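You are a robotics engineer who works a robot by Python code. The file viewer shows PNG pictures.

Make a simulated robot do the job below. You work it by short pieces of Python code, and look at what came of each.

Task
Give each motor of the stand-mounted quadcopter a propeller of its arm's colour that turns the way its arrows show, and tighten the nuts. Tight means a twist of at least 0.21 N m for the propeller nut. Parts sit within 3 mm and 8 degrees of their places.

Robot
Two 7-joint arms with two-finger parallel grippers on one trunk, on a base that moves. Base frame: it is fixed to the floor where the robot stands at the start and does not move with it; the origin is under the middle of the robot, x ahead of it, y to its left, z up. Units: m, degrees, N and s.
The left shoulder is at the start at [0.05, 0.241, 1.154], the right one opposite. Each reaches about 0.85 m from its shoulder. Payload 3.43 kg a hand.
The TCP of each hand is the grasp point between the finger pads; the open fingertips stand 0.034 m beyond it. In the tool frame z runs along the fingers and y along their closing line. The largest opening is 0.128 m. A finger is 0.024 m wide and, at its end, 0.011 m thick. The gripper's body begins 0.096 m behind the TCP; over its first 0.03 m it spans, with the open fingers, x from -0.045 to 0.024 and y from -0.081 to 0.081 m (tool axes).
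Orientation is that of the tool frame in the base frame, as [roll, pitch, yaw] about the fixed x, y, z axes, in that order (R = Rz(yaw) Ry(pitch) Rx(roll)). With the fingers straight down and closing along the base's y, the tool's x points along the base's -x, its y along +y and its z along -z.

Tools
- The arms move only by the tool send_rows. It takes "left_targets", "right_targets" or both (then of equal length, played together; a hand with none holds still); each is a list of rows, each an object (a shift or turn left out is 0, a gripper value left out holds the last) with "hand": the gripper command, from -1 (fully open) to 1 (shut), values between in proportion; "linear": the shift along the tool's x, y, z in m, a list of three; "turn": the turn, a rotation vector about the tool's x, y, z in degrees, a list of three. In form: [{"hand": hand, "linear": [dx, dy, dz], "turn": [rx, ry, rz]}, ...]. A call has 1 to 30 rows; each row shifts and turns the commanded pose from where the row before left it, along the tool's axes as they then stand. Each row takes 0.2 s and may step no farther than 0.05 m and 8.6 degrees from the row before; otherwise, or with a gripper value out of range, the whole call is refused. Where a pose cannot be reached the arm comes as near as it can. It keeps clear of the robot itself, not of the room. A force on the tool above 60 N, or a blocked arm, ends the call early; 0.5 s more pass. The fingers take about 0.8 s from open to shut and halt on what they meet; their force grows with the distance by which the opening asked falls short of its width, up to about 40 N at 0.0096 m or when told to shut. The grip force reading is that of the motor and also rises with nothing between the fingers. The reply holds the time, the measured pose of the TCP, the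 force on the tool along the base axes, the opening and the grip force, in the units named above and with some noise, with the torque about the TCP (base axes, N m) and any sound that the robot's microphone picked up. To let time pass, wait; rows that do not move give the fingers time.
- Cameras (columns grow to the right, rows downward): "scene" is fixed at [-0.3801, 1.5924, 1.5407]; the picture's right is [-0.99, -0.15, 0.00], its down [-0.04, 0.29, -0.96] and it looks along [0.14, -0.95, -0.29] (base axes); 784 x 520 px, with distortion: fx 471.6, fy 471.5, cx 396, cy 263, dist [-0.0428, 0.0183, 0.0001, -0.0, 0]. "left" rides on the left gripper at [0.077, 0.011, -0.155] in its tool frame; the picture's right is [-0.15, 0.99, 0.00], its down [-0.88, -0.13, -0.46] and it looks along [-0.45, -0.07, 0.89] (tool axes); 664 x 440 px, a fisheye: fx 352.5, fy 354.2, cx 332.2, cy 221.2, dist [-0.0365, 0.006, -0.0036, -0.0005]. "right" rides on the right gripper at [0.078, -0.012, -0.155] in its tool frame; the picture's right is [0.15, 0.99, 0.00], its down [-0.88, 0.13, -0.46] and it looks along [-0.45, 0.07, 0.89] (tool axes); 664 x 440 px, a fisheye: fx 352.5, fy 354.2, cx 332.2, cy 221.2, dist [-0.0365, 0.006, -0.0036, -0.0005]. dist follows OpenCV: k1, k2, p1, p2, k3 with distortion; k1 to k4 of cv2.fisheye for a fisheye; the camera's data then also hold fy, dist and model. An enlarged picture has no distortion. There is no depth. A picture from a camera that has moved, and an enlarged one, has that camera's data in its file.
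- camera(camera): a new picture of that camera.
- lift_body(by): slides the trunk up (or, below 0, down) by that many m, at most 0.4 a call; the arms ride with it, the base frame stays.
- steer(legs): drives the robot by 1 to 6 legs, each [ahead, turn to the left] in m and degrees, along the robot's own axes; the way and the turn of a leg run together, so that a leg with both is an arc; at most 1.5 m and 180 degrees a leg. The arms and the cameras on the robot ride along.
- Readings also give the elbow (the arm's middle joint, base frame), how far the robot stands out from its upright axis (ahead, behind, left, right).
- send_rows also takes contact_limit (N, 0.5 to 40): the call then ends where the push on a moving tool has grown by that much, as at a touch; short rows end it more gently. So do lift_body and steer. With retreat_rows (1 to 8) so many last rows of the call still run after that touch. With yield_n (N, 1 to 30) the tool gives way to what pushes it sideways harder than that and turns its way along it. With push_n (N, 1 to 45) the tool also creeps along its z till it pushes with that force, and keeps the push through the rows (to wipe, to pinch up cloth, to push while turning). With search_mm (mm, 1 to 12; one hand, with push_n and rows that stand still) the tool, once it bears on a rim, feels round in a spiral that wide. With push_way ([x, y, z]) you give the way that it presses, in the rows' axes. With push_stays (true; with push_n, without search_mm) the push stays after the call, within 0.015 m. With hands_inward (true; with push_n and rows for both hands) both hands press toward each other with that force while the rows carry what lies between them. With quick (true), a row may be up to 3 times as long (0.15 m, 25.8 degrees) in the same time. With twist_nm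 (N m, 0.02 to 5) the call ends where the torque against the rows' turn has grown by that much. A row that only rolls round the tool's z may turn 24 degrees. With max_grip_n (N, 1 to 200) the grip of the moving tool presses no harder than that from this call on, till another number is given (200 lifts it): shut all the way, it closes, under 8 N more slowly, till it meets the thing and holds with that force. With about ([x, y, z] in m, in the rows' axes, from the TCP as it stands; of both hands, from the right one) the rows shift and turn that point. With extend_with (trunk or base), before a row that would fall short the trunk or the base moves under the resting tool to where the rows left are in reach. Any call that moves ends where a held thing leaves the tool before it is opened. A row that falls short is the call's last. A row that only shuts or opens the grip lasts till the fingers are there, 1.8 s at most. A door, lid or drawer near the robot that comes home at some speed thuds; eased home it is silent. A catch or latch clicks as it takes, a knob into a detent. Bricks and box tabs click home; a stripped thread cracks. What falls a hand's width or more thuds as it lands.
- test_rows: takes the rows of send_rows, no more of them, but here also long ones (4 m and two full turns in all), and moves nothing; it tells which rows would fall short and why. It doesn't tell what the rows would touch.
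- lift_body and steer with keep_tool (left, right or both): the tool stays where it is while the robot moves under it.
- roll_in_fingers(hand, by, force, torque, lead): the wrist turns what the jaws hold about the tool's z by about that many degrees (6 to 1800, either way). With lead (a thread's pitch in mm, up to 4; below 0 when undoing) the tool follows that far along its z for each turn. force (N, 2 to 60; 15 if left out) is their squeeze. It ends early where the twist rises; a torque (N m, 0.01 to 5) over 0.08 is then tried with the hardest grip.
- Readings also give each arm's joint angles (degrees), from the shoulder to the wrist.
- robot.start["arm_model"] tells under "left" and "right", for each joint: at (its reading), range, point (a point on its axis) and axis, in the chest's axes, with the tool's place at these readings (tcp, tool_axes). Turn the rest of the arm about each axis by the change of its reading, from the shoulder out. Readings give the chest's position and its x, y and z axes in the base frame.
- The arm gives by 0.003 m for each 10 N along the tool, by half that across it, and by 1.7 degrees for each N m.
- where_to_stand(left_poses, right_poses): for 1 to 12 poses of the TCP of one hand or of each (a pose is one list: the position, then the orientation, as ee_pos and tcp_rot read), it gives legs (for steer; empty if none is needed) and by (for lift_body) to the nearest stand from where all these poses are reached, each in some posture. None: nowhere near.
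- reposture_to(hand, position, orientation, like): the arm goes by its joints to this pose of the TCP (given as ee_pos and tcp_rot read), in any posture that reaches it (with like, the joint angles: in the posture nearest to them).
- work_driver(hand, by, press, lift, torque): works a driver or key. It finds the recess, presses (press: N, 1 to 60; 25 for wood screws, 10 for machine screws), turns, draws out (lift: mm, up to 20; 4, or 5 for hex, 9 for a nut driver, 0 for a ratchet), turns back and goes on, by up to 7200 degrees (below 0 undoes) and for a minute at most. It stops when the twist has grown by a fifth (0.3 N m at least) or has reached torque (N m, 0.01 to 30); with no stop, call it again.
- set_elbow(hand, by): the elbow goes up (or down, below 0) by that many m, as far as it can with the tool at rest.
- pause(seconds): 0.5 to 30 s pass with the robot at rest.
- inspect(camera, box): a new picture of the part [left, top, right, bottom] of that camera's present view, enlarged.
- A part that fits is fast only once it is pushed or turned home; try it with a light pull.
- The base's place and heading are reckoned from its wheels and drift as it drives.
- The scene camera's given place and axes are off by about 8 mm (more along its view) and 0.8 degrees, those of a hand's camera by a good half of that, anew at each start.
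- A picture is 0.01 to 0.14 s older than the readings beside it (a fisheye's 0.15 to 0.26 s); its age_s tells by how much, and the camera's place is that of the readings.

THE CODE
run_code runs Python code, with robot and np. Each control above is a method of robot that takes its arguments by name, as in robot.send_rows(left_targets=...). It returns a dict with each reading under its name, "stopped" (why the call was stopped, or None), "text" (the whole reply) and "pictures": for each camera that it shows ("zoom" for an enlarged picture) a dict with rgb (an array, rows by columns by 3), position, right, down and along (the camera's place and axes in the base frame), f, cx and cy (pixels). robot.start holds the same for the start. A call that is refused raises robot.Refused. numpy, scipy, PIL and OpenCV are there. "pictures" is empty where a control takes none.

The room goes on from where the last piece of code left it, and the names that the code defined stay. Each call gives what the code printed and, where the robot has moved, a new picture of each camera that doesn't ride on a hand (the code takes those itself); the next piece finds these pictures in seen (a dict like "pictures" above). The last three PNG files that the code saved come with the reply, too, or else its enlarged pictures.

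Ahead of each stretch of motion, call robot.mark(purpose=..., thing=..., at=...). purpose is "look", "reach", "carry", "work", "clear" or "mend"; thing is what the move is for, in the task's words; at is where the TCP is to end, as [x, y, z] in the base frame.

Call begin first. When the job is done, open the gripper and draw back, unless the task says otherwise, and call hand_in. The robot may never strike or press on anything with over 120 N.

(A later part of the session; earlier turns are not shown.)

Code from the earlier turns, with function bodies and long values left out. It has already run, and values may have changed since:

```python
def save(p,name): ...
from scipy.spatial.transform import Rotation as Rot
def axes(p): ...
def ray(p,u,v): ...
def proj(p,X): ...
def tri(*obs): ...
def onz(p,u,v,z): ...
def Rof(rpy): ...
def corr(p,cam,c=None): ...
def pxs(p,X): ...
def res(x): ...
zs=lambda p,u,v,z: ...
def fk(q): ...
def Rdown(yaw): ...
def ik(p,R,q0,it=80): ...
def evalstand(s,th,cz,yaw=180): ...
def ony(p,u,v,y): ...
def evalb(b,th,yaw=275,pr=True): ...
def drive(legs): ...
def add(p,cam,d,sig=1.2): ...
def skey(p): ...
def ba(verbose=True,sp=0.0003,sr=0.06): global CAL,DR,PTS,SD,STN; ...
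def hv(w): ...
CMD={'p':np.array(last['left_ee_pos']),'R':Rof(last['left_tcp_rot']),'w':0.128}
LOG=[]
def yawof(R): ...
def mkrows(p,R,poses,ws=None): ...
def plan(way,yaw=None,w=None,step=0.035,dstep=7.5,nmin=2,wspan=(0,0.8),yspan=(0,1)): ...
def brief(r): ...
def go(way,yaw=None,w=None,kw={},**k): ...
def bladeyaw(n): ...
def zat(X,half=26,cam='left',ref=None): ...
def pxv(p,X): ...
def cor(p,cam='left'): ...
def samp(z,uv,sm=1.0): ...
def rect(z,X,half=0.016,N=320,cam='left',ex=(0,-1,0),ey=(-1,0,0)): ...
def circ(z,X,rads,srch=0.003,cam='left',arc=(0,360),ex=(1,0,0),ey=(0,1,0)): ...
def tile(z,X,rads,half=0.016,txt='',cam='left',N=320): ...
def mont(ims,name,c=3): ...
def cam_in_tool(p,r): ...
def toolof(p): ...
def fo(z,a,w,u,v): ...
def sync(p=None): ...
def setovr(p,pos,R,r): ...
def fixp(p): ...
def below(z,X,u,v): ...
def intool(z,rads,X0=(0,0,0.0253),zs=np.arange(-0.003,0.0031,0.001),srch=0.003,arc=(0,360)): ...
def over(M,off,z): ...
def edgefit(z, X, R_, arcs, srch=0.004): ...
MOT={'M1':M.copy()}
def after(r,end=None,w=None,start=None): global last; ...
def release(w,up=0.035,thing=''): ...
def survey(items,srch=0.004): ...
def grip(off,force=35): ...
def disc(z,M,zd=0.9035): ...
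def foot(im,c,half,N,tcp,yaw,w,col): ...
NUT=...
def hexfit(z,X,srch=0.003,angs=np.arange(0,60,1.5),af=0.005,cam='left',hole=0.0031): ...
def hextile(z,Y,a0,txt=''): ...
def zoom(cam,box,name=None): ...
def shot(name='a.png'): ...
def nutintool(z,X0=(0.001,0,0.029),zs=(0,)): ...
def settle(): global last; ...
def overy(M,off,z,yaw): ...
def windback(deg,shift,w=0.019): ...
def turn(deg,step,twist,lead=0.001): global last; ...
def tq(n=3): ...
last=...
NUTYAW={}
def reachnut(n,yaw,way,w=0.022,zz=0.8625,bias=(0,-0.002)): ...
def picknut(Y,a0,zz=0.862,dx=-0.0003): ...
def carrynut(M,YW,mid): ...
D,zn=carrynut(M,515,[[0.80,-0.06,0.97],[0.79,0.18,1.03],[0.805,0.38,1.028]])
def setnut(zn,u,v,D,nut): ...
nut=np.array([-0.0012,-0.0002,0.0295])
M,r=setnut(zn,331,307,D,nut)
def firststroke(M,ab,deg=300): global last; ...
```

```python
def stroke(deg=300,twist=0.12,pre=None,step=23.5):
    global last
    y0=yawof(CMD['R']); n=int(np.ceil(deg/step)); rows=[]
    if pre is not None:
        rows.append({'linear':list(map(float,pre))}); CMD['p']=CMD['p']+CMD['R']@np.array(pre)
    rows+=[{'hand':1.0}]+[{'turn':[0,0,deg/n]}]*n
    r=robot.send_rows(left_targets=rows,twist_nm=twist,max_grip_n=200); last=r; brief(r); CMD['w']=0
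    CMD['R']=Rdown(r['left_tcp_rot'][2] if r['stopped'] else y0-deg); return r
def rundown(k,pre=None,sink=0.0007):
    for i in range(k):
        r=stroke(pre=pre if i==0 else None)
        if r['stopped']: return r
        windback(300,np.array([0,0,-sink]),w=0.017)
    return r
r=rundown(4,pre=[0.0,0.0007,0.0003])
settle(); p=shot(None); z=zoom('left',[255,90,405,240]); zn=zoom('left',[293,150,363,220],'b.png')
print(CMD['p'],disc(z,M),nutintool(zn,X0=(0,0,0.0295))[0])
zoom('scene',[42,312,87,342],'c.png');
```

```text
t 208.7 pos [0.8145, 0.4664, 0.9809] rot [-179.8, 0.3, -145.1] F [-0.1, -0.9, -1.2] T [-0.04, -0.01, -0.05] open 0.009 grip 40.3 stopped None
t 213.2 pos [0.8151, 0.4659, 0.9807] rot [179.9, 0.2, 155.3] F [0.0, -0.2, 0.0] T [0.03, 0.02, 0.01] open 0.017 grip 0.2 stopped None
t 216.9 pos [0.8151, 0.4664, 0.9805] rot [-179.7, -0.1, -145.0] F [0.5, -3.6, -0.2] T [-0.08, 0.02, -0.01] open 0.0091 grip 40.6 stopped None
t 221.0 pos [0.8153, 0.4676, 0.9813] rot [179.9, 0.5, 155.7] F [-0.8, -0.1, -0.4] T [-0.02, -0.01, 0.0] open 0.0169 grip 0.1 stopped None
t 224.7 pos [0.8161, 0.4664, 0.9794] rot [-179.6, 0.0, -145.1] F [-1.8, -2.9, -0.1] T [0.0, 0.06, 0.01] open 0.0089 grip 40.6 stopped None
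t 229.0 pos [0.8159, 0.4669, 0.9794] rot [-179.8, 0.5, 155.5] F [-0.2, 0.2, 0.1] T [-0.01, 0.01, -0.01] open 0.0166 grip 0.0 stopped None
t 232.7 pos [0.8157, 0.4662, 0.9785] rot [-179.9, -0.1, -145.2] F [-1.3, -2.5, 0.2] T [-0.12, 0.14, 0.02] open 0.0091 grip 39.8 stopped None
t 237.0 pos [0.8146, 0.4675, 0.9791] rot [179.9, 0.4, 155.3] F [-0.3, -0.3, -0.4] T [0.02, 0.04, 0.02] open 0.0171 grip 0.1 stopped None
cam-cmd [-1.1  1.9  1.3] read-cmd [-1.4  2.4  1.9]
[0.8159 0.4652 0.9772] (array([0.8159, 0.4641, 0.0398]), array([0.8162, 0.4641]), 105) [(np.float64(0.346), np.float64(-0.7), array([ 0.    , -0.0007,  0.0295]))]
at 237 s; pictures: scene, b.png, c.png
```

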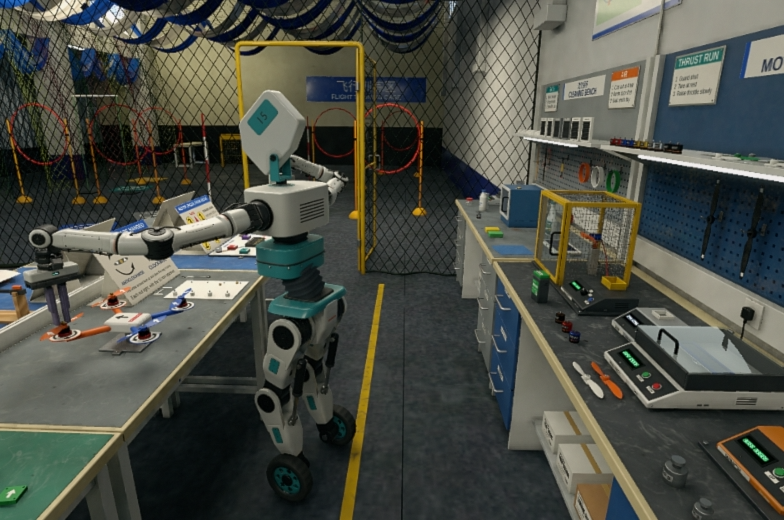

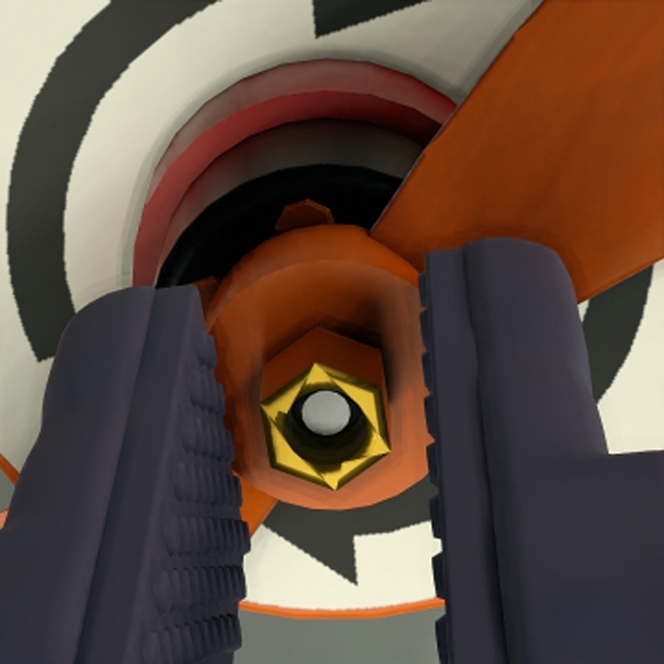

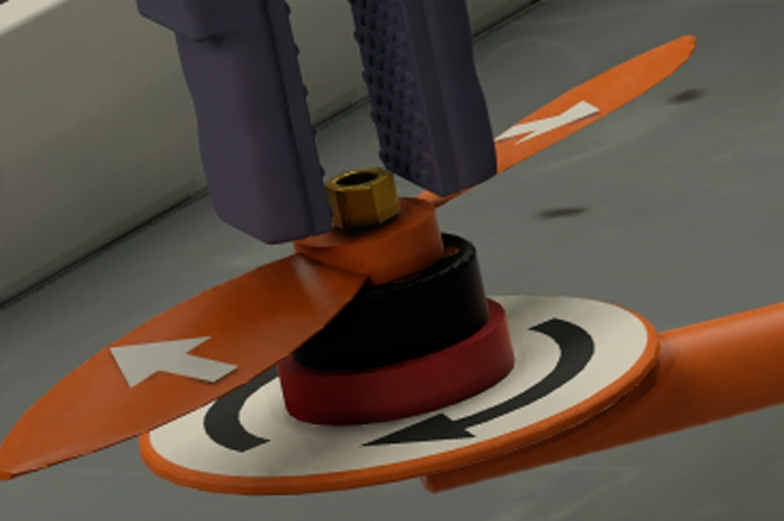

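```python
r=stroke(300,twist=0.11,pre=[0,-0.0005,0.0006],step=10.8); print(r['left_joint angles'][6])
p=shot(None); zn=zoom('left',[293,150,363,220],'b.png')
```

```text
t 244.2 pos [0.8159, 0.4668, 0.9783] rot [-179.6, 0.1, -127.8] F [-0.4, 0.1, 0.2] T [0.04, 0.05, -0.17] open 0.0092 grip 40.0 stopped stopped in row 30 (left hand): the torque grew by the amount asked; the commanded pose is now the measured one
-145.1
cam-cmd [-1.3  2.3  0.6] read-cmd [0.2 2.  1.7]
at 244 s; pictures: scene, b.png
```

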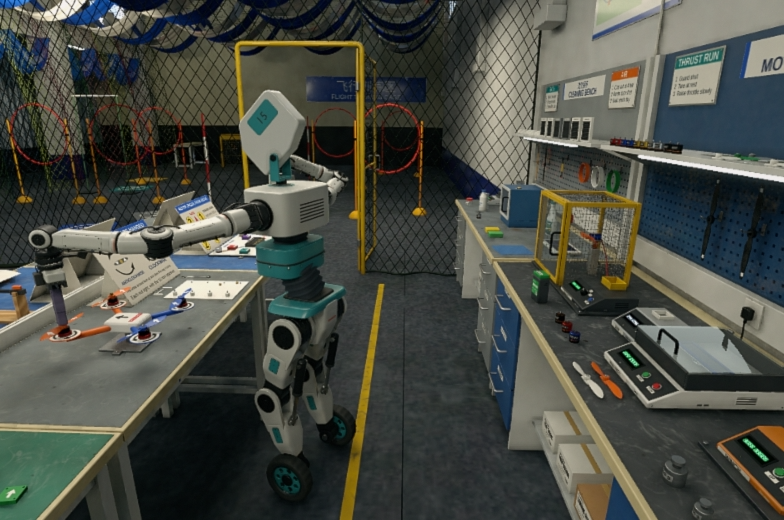

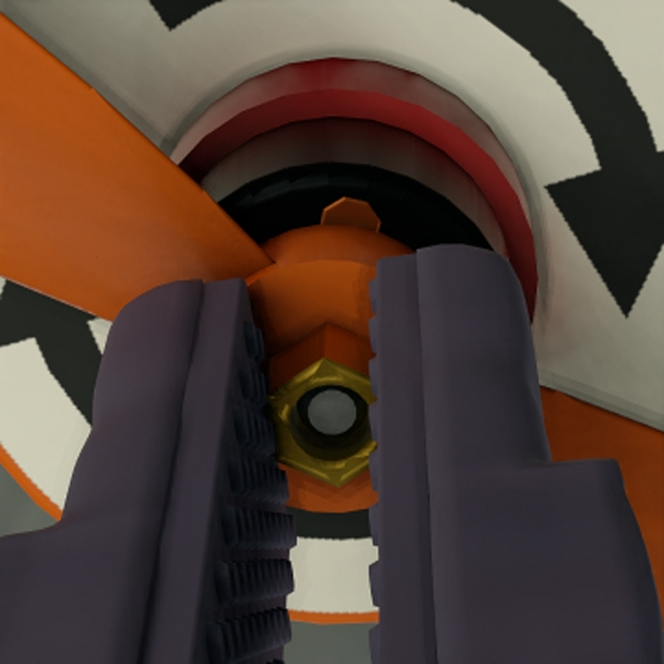

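```python
def leavenut(name):
    release(0.020,up=0.03,thing='propeller nut')
    settle(); p=shot(None); z=zoom('left',[255,90,405,240]); zn=zoom('left',[293,140,363,210],'c.png')
    D=disc(z,CMD['p']); sc,a0,Y=hexfit(zn,np.r_[D[1],0.9477],srch=0.002); print(name,'nut',sc,a0,Y,D); NUTYAW[name]=a0; NUTPOS[name]=Y
NUTPOS={'M3':np.array([0.8446,0.2151,0.9477])}
CMD['p'][2]=0.9775
leavenut('M4')
Y,a0,z=reachnut('nut2',337.5,[[0.80,0.40,1.02],[0.75,0.12,1.015],[0.70,-0.16,0.95]],w=0.020,bias=(0,-0.0015))
```

```text
t 245.9 pos [0.8164, 0.4662, 1.0079] rot [-179.6, 0.0, -127.3] F [0.7, 0.6, 0.0] T [0.02, 0.03, -0.01] open 0.0203 grip 0.0 stopped None
cam-cmd [-0.1  3.1 -0.2] read-cmd [0.6 1.3 0.3]
M4 nut 0.27545479544468304 18.0 [0.8155 0.4639 0.9477] (array([0.8158, 0.4642, 0.04  ]), array([0.8158, 0.4642]), 113)
t 251.3 pos [0.6899, -0.244, 0.8772] rot [179.7, -0.2, -21.9] F [-0.5, -0.2, 1.1] T [0.02, -0.04, -0.01] open 0.0203 grip 0.0 stopped None
cam-cmd [4.4 0.8 1.9] read-cmd [ 4.4 -0.3  2.5]
nut in tool [-0.0049 -0.0009  0.0418] 0.35 7.5 [ 0.6809 -0.2411  0.8332]
at 252 s; pictures: scene, c.png, a.png, b.png
```

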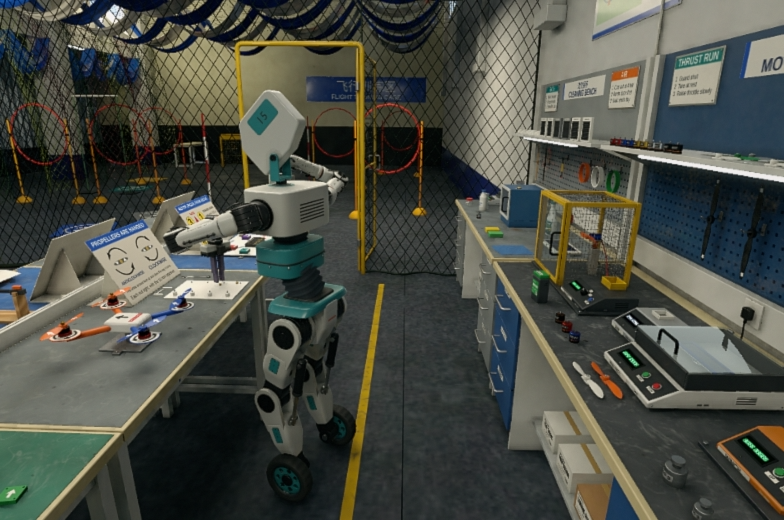

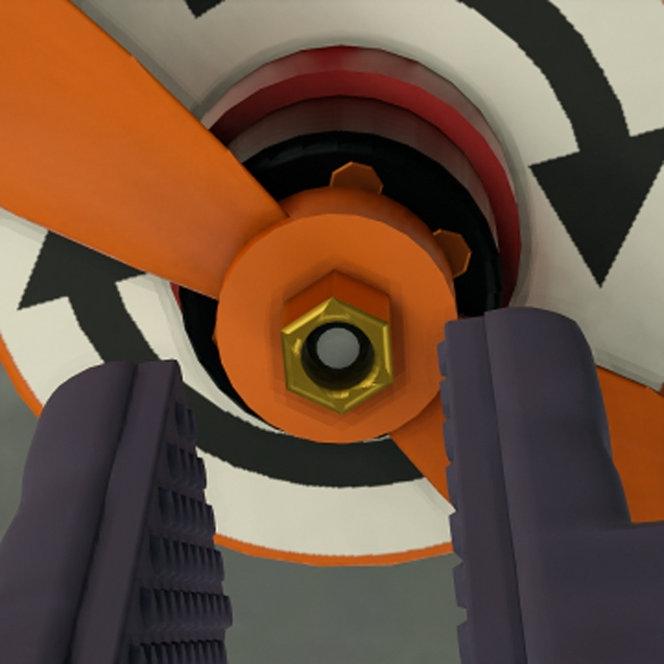

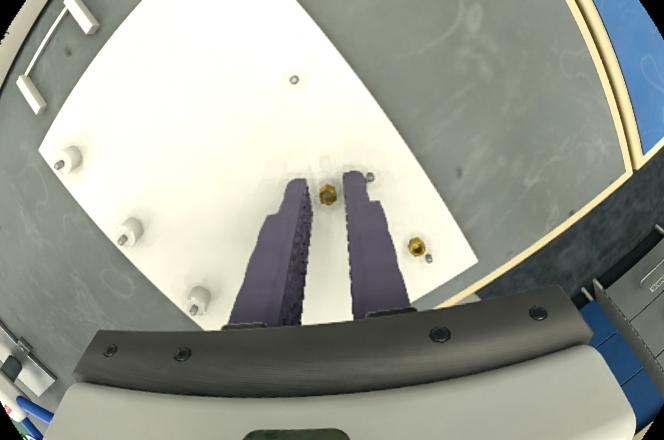

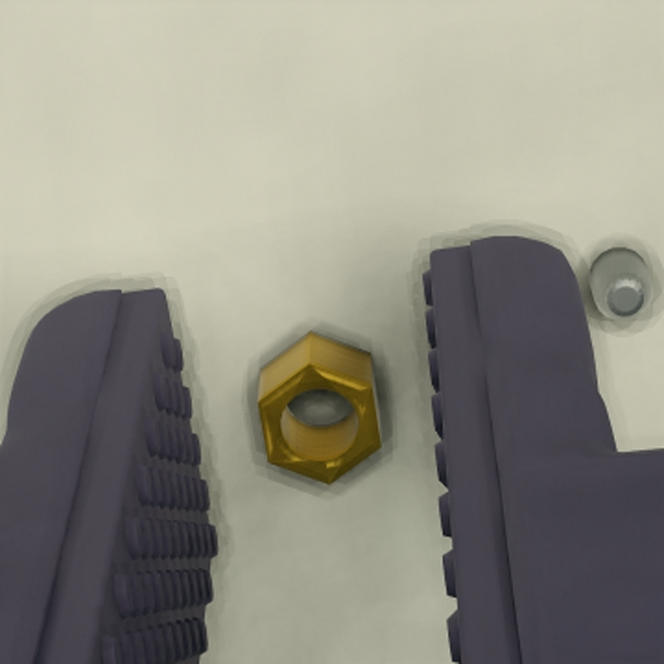

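```python
for c,l in LOG[-6:]: print(l['left_tcp_rot'],np.degrees(Rof(l['left_tcp_rot'])[:2,2]))
def resync(bias=(0,0.002,0)):
    raw=robot.camera(camera='left')['pictures']['left']; pt,Rt=toolof(raw)
    CMD['p']=0.5*(pt+last['left_ee_pos'])-np.array(bias); CMD['R']=Rot.from_matrix([Rt,Rof(last['left_tcp_rot'])]).mean().as_matrix()
    print('resync',CMD['p'],round(yawof(CMD['R']),2),np.degrees(CMD['R'][:2,2]))
resync(); p=shot(None); z=zoom('left',[290,145,370,225]); pt,Rt=toolof(z)
sc,a0,Y=hexfit(z,NUT['nut2']-[0,0,0.0008],srch=0.005); print('nut in tool',Rt.T@(Y-pt),round(sc,2),a0,Y)
z1=zat(NUT['nut1'],30); s1=hexfit(z1,NUT['nut1']-[0,0,0.0008],srch=0.005); print('nut1',s1); save(z1,'c.png')
nut=picknut(Y,a0,0.8620,dx=0.0002)
```

```text
[179.9, 0.2, 155.3] [0.2235 0.0073]
[179.9, 0.5, 155.7] [ 0.4968 -0.1146]
[-179.8, 0.5, 155.5] [ 0.372  -0.3893]
[179.9, 0.4, 155.3] [ 0.4052 -0.0763]
[-179.6, 0.0, -127.3] [ 0.3182 -0.2424]
[179.7, -0.2, -21.9] [ 0.0737 -0.3529]
resync [ 0.6895 -0.2453  0.8772] 338.0 [ 0.0362 -0.386 ]
cam-cmd [ 0.   2.6 -0.3] read-cmd [-0.   1.4  0.3]
nut in tool [-0.0063 -0.0012  0.0448] 0.36 7.5 [ 0.6842 -0.2422  0.8324]
nut1 (np.float64(0.3571251233591915), np.float64(46.5), array([ 0.6204, -0.2752,  0.8324]))
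t 253.2 pos [0.6855, -0.24, 0.8606] rot [-179.9, 0.0, -22.5] F [-0.4, 0.3, 0.1] T [0.03, 0.02, 0.0] open 0.0182 grip 0.1 stopped None
t 254.2 pos [0.6854, -0.2401, 0.8607] rot [-179.9, 0.0, -22.5] F [-0.1, 0.1, 0.2] T [0.0, -0.01, -0.05] open 0.0093 grip 25.7 stopped None
cam-cmd [ 1.5  1.9 -2. ] read-cmd [ 1.1  2.2 -1.3]
[(np.float64(0.238), np.float64(-0.0), array([-0.0013, -0.0004,  0.03  ]))]
at 254 s; pictures: scene, c.png, b.png
```

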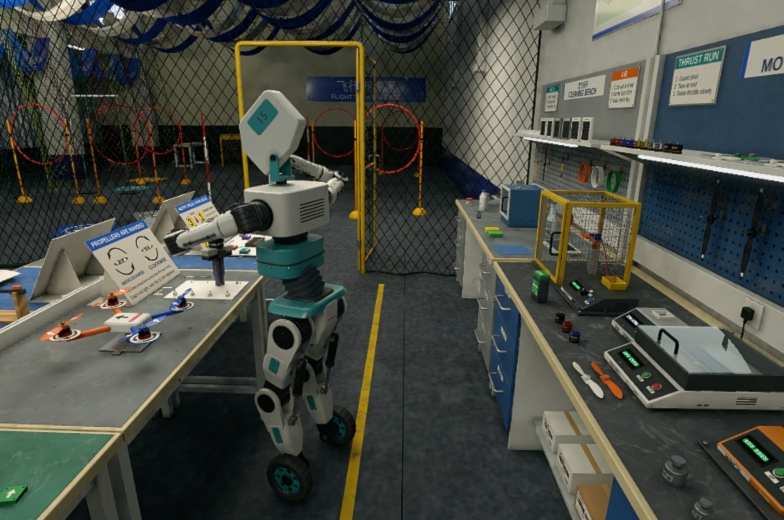

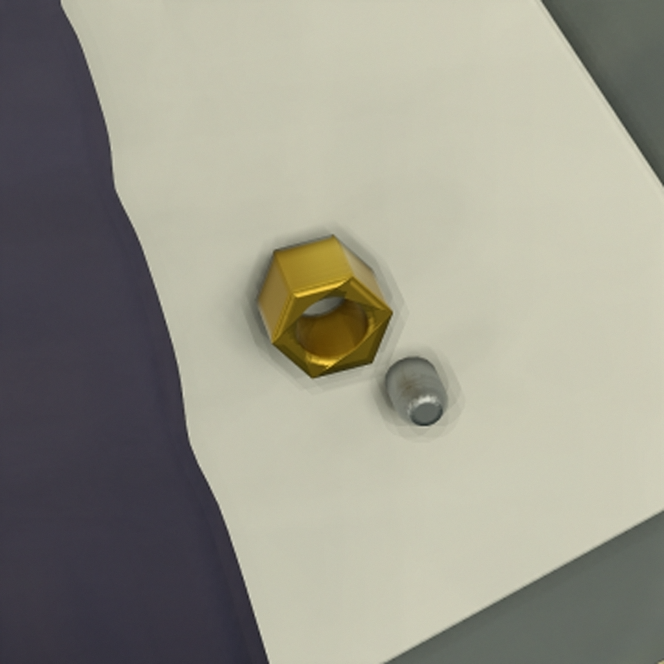

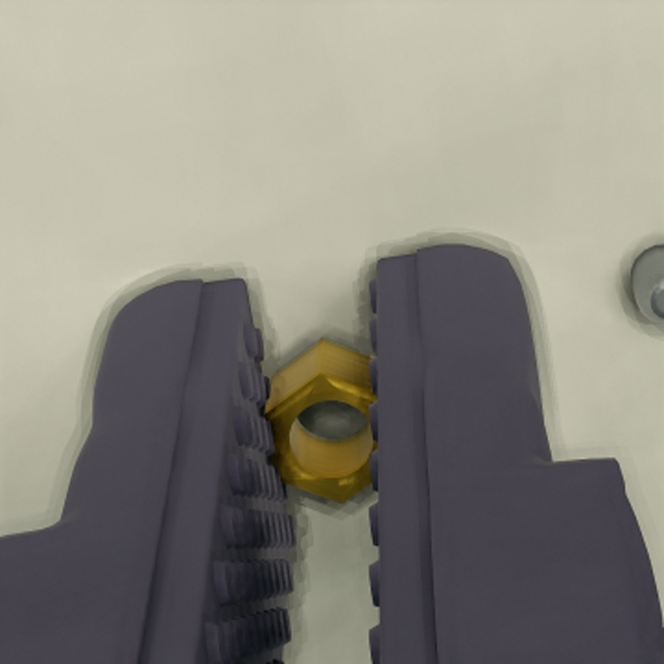

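```python
nut=np.array([-0.0006,-0.0003,0.0284]); CMD['p']=CMD['p']+[0.0007,0,-0.001]
M=MOT['M2']+[-0.0005,-0.0015,0]
D,zn=carrynut(M,502,[[0.68,-0.16,0.97],[0.655,0.15,1.03],[0.595,0.36,1.028]])
```

```text
26 every row is in reach
t 259.9 pos [0.5666, 0.4367, 1.0061] rot [180.0, 0.2, 142.1] F [-0.9, -0.3, -0.3] T [0.01, 0.01, -0.02] open 0.0093 grip 25.2 stopped None
[79.0, 129.0, -80.0, 107.3, -82.9, 89.1, 135.7]
cam-cmd [-2.   3.1  1.8] read-cmd [-1.3  2.   3.1]
[0.568  0.4341 0.9446] (array([0.5679, 0.4345, 0.0397]), array([0.5683, 0.4344]), 100) [(np.float64(0.297), np.float64(-1.0), array([-0.001 ,  0.0003,  0.0284]))] shaft predicted [339.4715 303.4276]
at 260 s; pictures: scene, a.png, b.png
```

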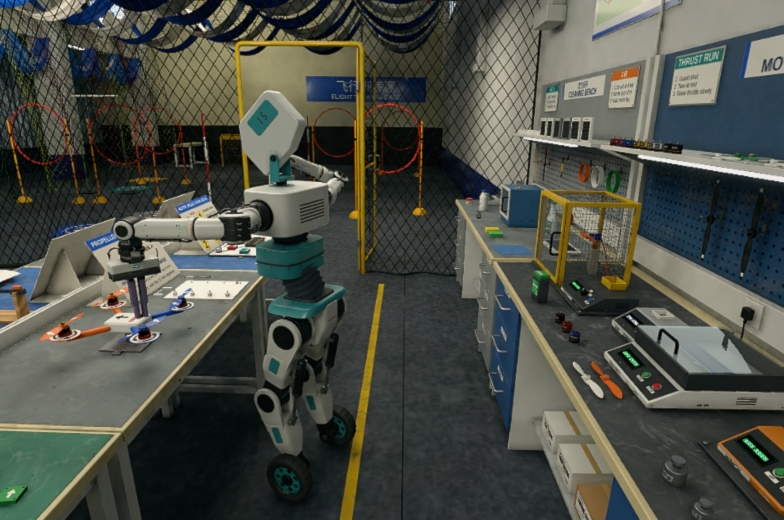

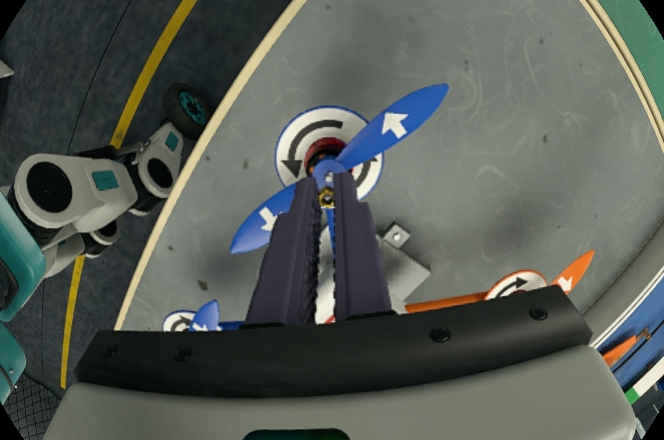

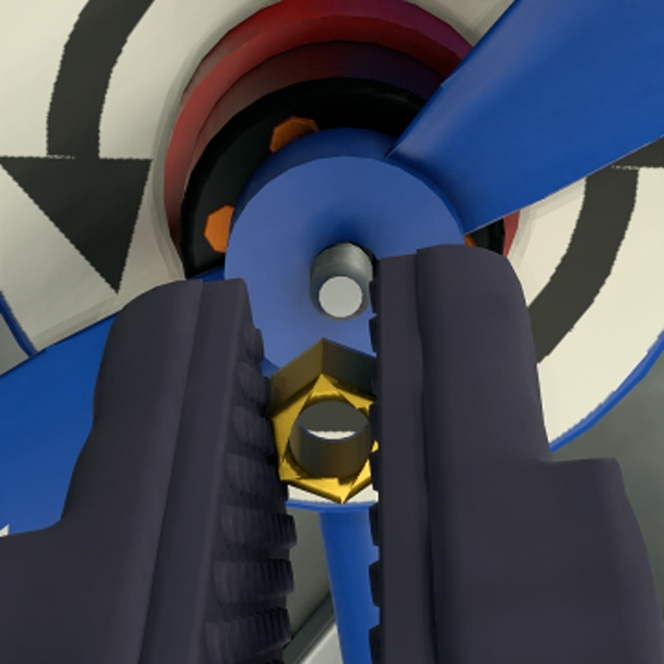

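```python
CMD['p'][2]+=0.0024
p=shot(None); z=zoom('left',[255,90,405,240]); zn=zoom('left',[293,150,363,220]); D=disc(z,M); print(D,pxv(cor(zn),np.r_[D[1],0.9446]))
nut=np.array([-0.0005,-0.0002,0.0284])
def setnut(zn,u,v,D,nut):
    S=onz(cor(zn),u,v,0.9446); M=np.r_[0.75*S[:2]+0.25*D[1],0.9446]; print('shaft',S,M)
    r=go([over(M,nut,0.995),over(M,nut,0.976)],step=0.0055,kw=dict(contact_limit=3))
    p=shot(None); z=zoom('left',[293,150,363,220],'b.png'); print(nutintool(z,X0=nut)[0]); return M,r
M,r=setnut(zn,341,297,D,nut)
zoom('scene',[122,312,167,342],'c.png');
```

```text
cam-cmd [-2.   3.1 -0.6] read-cmd [-1.3  2.   0.7]
(array([0.5684, 0.4339, 0.04  ]), array([0.5684, 0.4339]), 98) [336.7199 298.9461]
shaft [0.5685 0.4343 0.9446] [0.5685 0.4342 0.9446]
t 262.4 pos [0.5675, 0.4374, 0.9787] rot [180.0, 0.0, 141.9] F [-2.5, 0.3, -0.1] T [0.01, 0.04, 0.0] open 0.0093 grip 25.8 stopped stopped in row 7 (left hand): the force on the tool changed by as much as was asked; the commanded pose now lies on the row's line, as far along as the tool got
cam-cmd [-1.   2.5  0.4] read-cmd [-0.7  2.7  0. ]
[(np.float64(0.276), np.float64(0.6), array([-0.0006,  0.0003,  0.0284]))]
at 262 s; pictures: scene, b.png, c.png
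```

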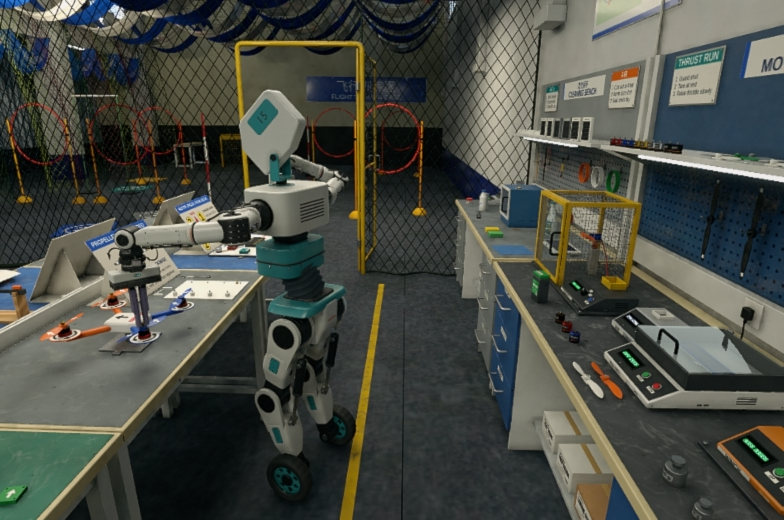

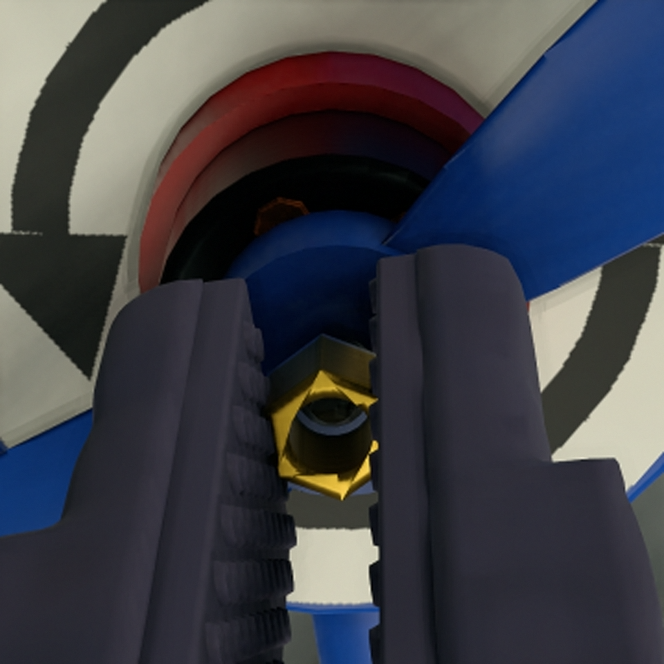

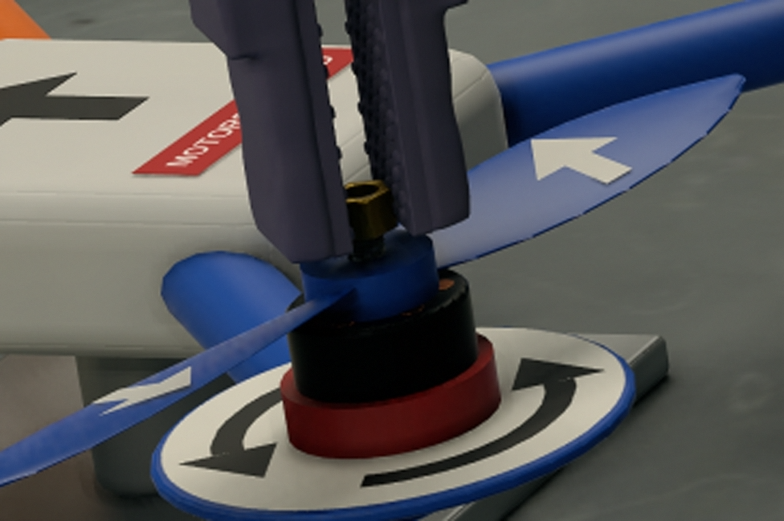

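```python
r=firststroke(M,[0.0,0.0002,0.033])
zoom('scene',[122,312,167,342],'c.png');
```

```text
t 266.8 pos [0.5672, 0.4374, 0.9783] rot [179.9, 0.0, -157.9] F [-3.2, 0.1, 2.6] T [-0.02, 0.1, 0.03] open 0.0096 grip 25.8 stopped None
t 270.9 pos [0.5688, 0.436, 0.9812] rot [179.6, 0.3, 142.3] F [0.9, 0.0, -0.8] T [0.01, -0.04, 0.03] open 0.0174 grip 0.1 stopped None
cam-cmd [0.5 1.5 2.9] read-cmd [0.2 1.1 3.1]
[0.5684 0.4348 0.9783] (array([0.5661, 0.4349, 0.0396]), array([0.5666, 0.4349]), 102) [(np.float64(0.408), np.float64(0.5), array([ 0.0016, -0.0011,  0.0295]))]
at 271 s; pictures: scene, b.png, c.png
```

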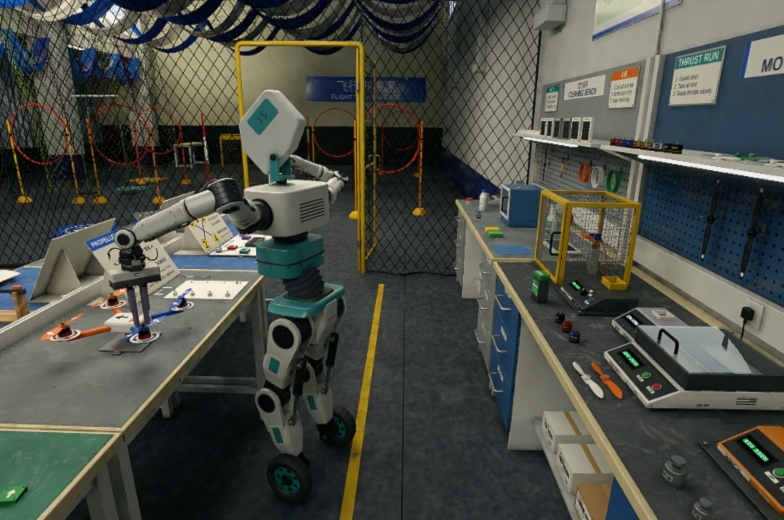

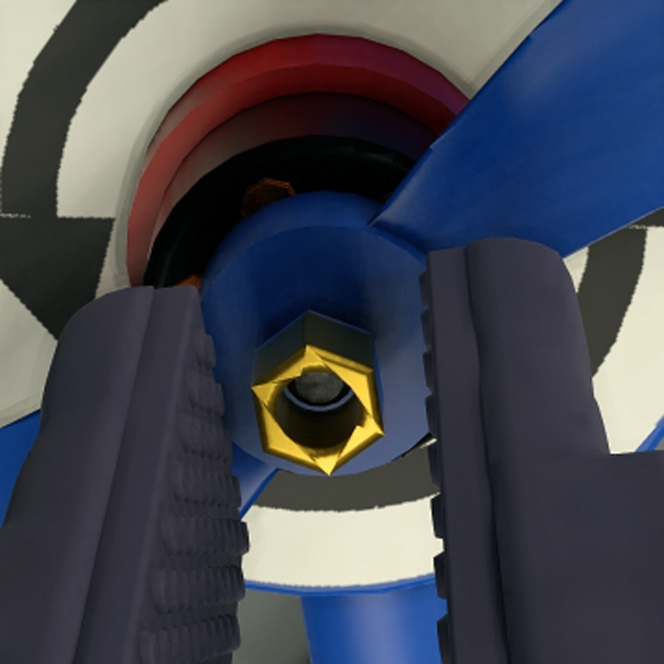

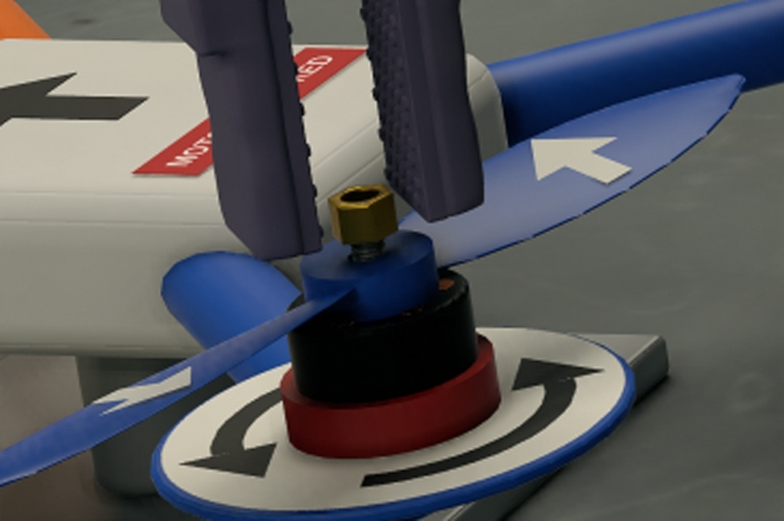

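```python
CMD['p'][2]=0.9811
r=rundown(4,pre=[0.0014,-0.0009,0.0003]); print(last['left_joint angles'])
settle(); p=shot(None); z=zoom('left',[255,90,405,240]); zn=zoom('left',[293,150,363,220],'b.png')
print(CMD['p'],disc(z,M),nutintool(zn,X0=(0,0,0.0295))[0])
zoom('scene',[122,312,167,342],'c.png');
```

```text
t 275.3 pos [0.567, 0.4369, 0.9783] rot [179.9, 0.2, -158.0] F [-0.3, -0.1, 0.3] T [-0.05, -0.01, 0.0] open 0.009 grip 39.7 stopped None
t 279.4 pos [0.5673, 0.4371, 0.9781] rot [179.8, 0.0, 142.2] F [-0.4, 0.4, 0.6] T [-0.01, -0.03, 0.01] open 0.0169 grip 0.0 stopped None
t 283.1 pos [0.5671, 0.4372, 0.9792] rot [-179.8, 0.3, -158.4] F [-0.1, -3.6, 0.6] T [-0.11, 0.02, -0.01] open 0.0094 grip 40.3 stopped None
t 287.2 pos [0.5666, 0.4373, 0.9789] rot [179.6, -0.1, 142.3] F [-0.9, -0.4, 0.2] T [-0.06, 0.01, 0.0] open 0.0168 grip 0.0 stopped None
t 291.4 pos [0.5661, 0.4373, 0.9771] rot [-179.9, 0.3, -158.0] F [-1.1, 2.5, 0.0] T [0.04, -0.01, -0.03] open 0.0092 grip 39.9 stopped None
t 296.3 pos [0.5676, 0.4354, 0.9784] rot [179.8, -0.1, 141.8] F [-0.6, 0.5, 0.4] T [-0.05, 0.07, 0.01] open 0.0168 grip 0.1 stopped None
t 300.0 pos [0.5663, 0.4372, 0.9761] rot [-180.0, 0.2, -158.3] F [1.8, 0.5, -0.2] T [-0.05, -0.12, -0.02] open 0.0091 grip 39.8 stopped None
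t 304.2 pos [0.5665, 0.4365, 0.9771] rot [179.5, -0.1, 141.9] F [-1.0, -0.6, -0.9] T [0.02, 0.0, 0.01] open 0.0171 grip 0.0 stopped None
[53.9, 131.1, -78.4, 108.2, -72.7, 67.5, 133.0]
cam-cmd [-1.   3.3 -1.2] read-cmd [-0.   1.5 -0.9]
[0.5667 0.435  0.978 ] (array([0.567 , 0.4343, 0.0401]), array([0.5669, 0.4343]), 96) [(np.float64(0.417), np.float64(-0.9), array([-0.    ,  0.    ,  0.0295]))]
at 305 s; pictures: scene, b.png, c.png
```

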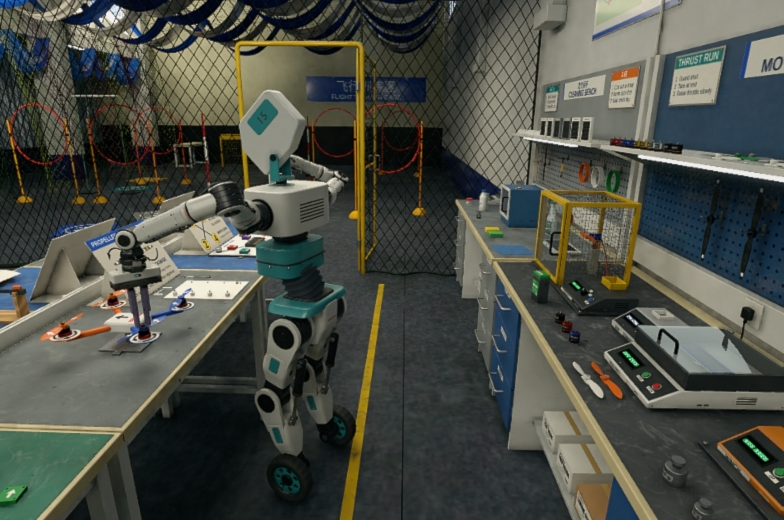

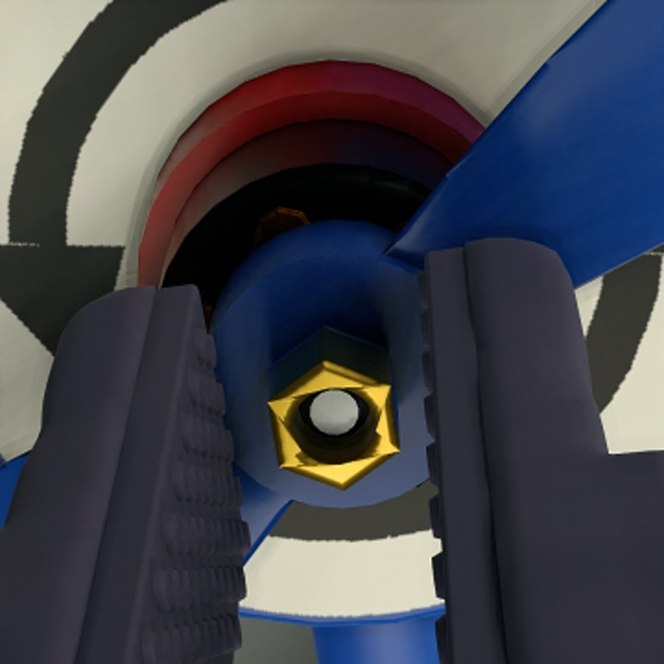

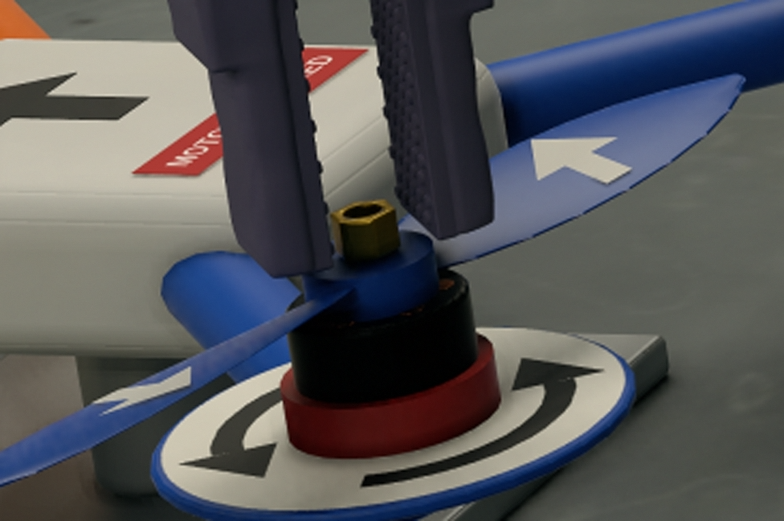

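```python
def seat(total=296):
    global last
    y0=yawof(CMD['R']); st=[23.5]*11; rest=total-sum(st); st+=[rest*f for f in (0.35,0.25,0.17,0.13,0.10)]
    r=robot.send_rows(left_targets=[{'hand':1.0}]+[{'turn':[0,0,s]} for s in st],twist_nm=0.4,max_grip_n=200); last=r; brief(r); CMD['w']=0
    CMD['R']=Rdown(r['left_tcp_rot'][2] if r['stopped'] else y0-total); return r
r=seat(296); print(r['left_joint angles'][6])
p=shot(None); zn=zoom('left',[293,150,363,220],'b.png')
```

```text
t 309.7 pos [0.5673, 0.4372, 0.9763] rot [-179.9, -0.1, -153.8] F [-0.2, -0.7, -1.8] T [0.04, -0.01, 0.11] open 0.0092 grip 40.2 stopped None
-160.1
cam-cmd [ 0.2  3.2 -1.9] read-cmd [ 0.6  2.2 -1.7]
at 310 s; pictures: scene, b.png
```

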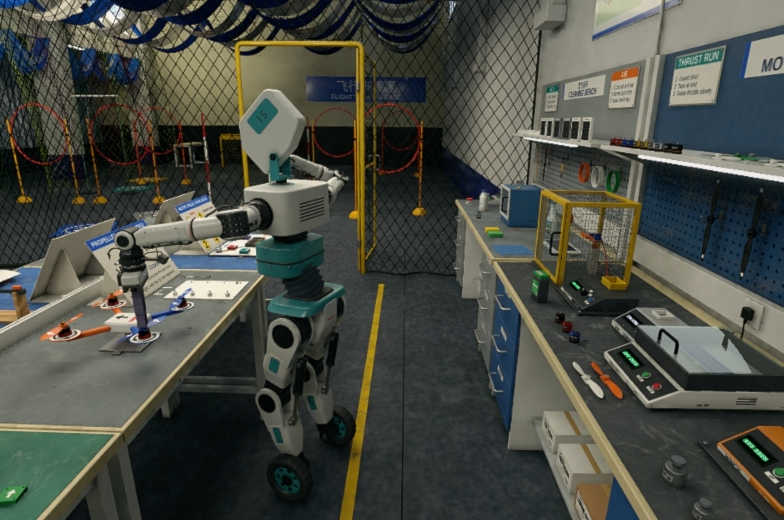

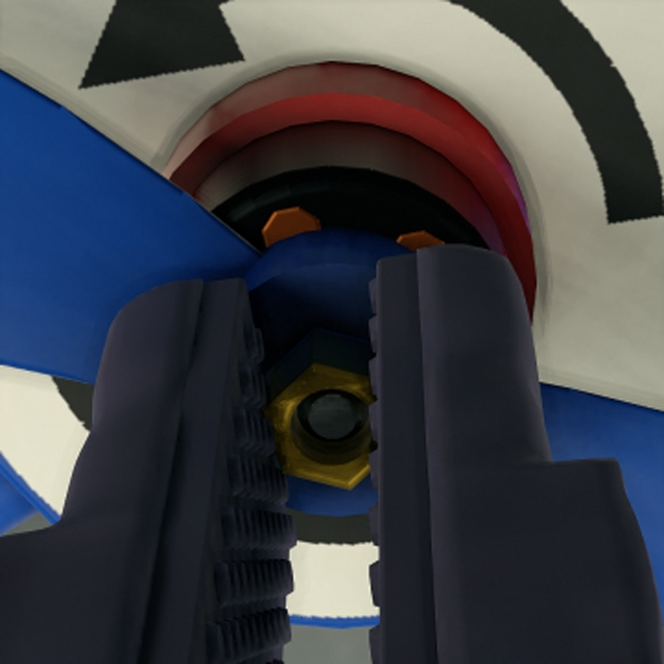

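```python
CMD['p'][2]=0.9768
leavenut('M2')
Y,a0,z=reachnut('nut1',376.5,[[0.60,0.36,1.025],[0.65,0.12,1.02],[0.63,-0.19,0.95]],w=0.020,bias=(-0.0005,-0.0005))
print(last['left_joint angles'])
```

```text
t 312.0 pos [0.5685, 0.4359, 1.0077] rot [-180.0, 0.1, -154.2] F [-0.7, -0.8, -0.4] T [0.01, -0.01, 0.01] open 0.0203 grip 0.1 stopped None
cam-cmd [0.6 2.6 0.8] read-cmd [1.9 0.8 1. ]
M2 nut 0.4077123366743379 3.0 [0.5661 0.4352 0.9477] (array([0.5667, 0.4351, 0.0399]), array([0.5668, 0.4351]), 100)
t 319.0 pos [0.6192, -0.2748, 0.8743] rot [-179.7, -0.3, 16.4] F [-1.0, -0.5, 0.1] T [0.01, -0.01, 0.03] open 0.0203 grip 0.0 stopped None
cam-cmd [-1.4  1.5 -0.9] read-cmd [-1.7  0.8 -0.9]
nut in tool [-0.0001  0.0005  0.0418] 0.36 46.5 [ 0.6212 -0.2757  0.8332]
[73.3, 4.5, -88.2, 92.3, -106.8, 91.4, 118.6]
at 319 s; pictures: scene, c.png, a.png, b.png
```

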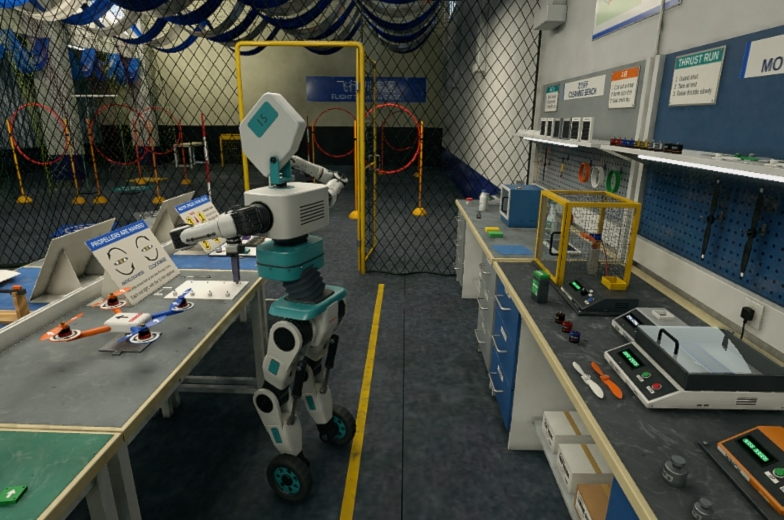

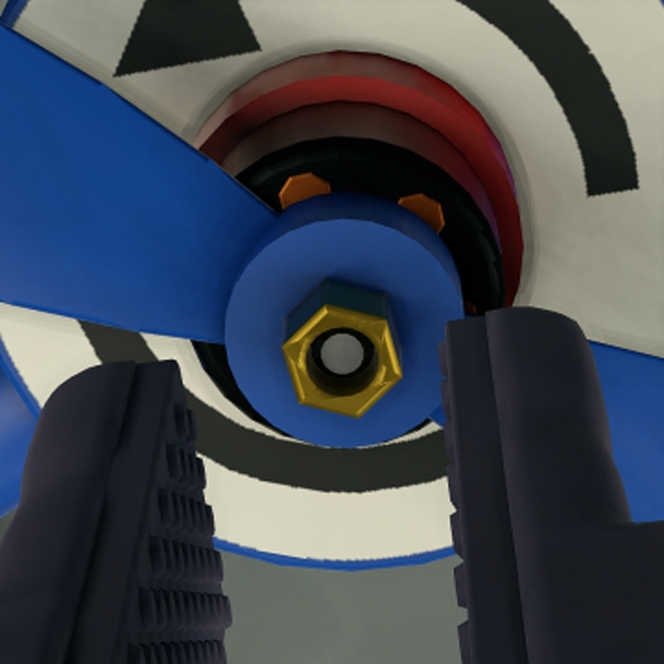

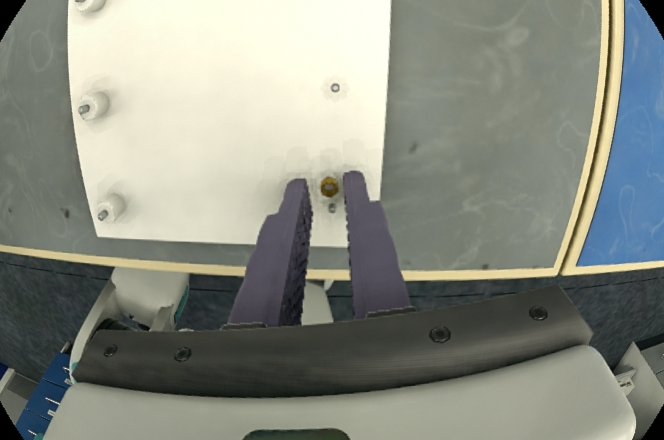

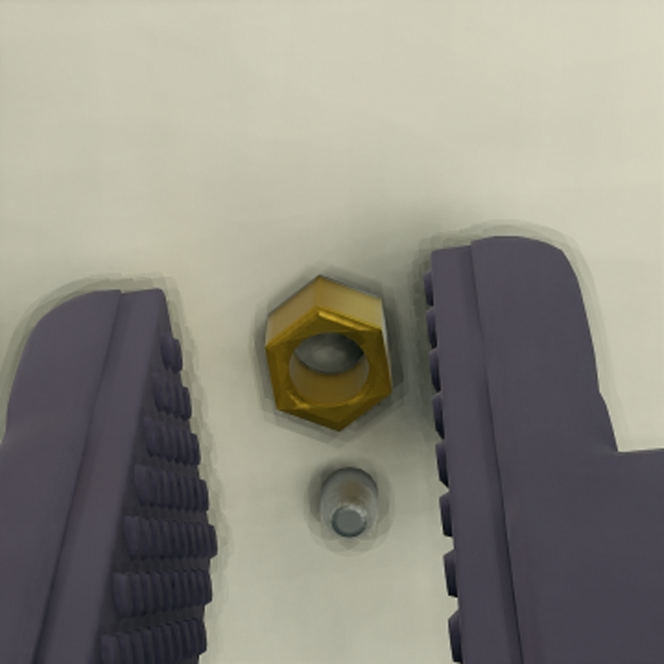

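```python
nut=picknut(Y,a0,0.8625,dx=0.0002)
if 0.0085<last['left_opening']<0.0102:
    nut=np.array([nut[0]+0.0002,-0.0002,0.0295])
    M=MOT['M1']+[0,-0.0008,0]
    y_=yawof(CMD['R'])
    D,zn=carrynut(M,y_+70,[[0.62,-0.19,0.96],[0.61,0.0,1.02],[0.60,0.12,1.028]])
```

```text
t 320.8 pos [0.6208, -0.2742, 0.8612] rot [-179.8, -0.4, 16.5] F [0.0, 0.0, 1.0] T [0.01, 0.01, 0.0] open 0.018 grip 0.0 stopped None
t 321.8 pos [0.6207, -0.2743, 0.8612] rot [-179.8, -0.4, 16.5] F [-0.3, -0.3, 0.3] T [0.01, 0.02, 0.0] open 0.0095 grip 25.8 stopped None
cam-cmd [-0.9  1.6 -2.9] read-cmd [-0.7  1.4 -1.3]
[(np.float64(0.228), np.float64(0.1), array([-0.0009, -0.0004,  0.03  ]))]
15 every row is in reach
t 325.5 pos [0.5971, 0.1866, 1.0019] rot [179.7, -0.3, 86.3] F [-0.6, -0.5, 0.1] T [-0.01, 0.01, -0.01] open 0.0095 grip 24.9 stopped None
[81.7, 105.7, -72.6, 141.0, -81.8, 94.3, 137.1]
cam-cmd [ 0.5  0.9 -0.7] read-cmd [ 1.   0.  -1.1]
[0.596  0.1858 0.9446] (array([0.5953, 0.1879, 0.04  ]), array([0.5953, 0.1879]), 120) [(np.float64(0.267), np.float64(-2.4), array([-0.0012,  0.0002,  0.0295]))] shaft predicted [322.6011 288.6038]
at 326 s; pictures: scene, a.png, b.png
```

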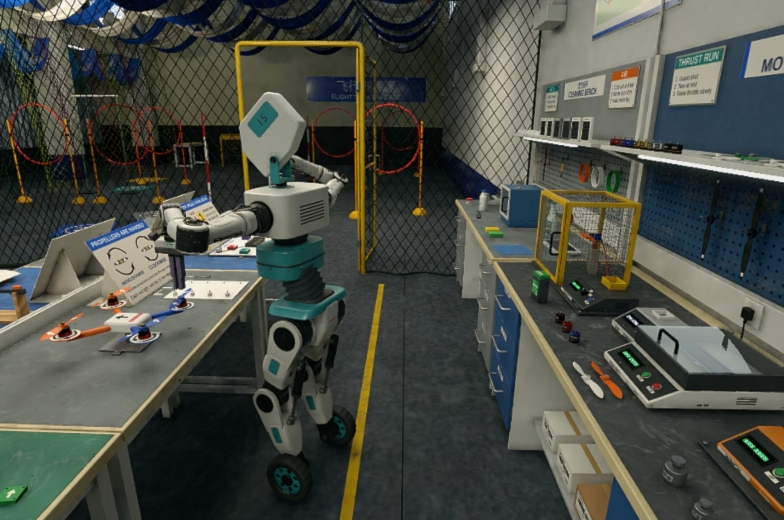

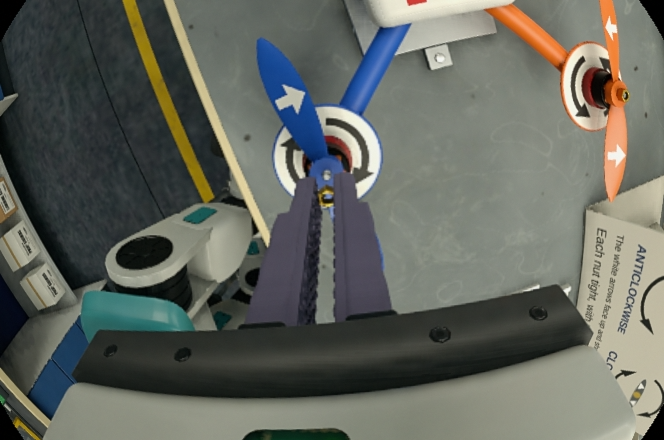

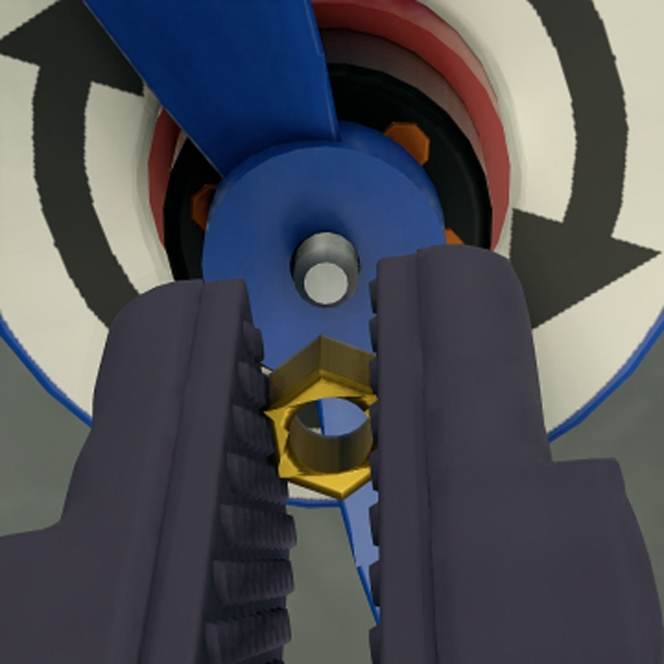

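```python
nut=np.array([-0.0005,-0.0002,0.0288])
M,r=setnut(zn,325,284,D,nut)
zoom('scene',[160,285,205,315],'c.png');
```

```text
shaft [0.5956 0.1883 0.9446] [0.5955 0.1882 0.9446]
t 327.8 pos [0.5965, 0.1904, 0.9802] rot [179.7, -0.3, 86.3] F [1.1, -0.3, 0.2] T [-0.02, 0.02, -0.01] open 0.0095 grip 24.8 stopped stopped in row 6 (left hand): the force on the tool changed by as much as was asked; the commanded pose now lies on the row's line, as far along as the tool got
cam-cmd [ 0.8  2.1 -1.5] read-cmd [0.8 1.7 0. ]
[(np.float64(0.28), np.float64(2.2), array([-0.0015,  0.0002,  0.0288]))]
at 328 s; pictures: scene, b.png, c.png
```

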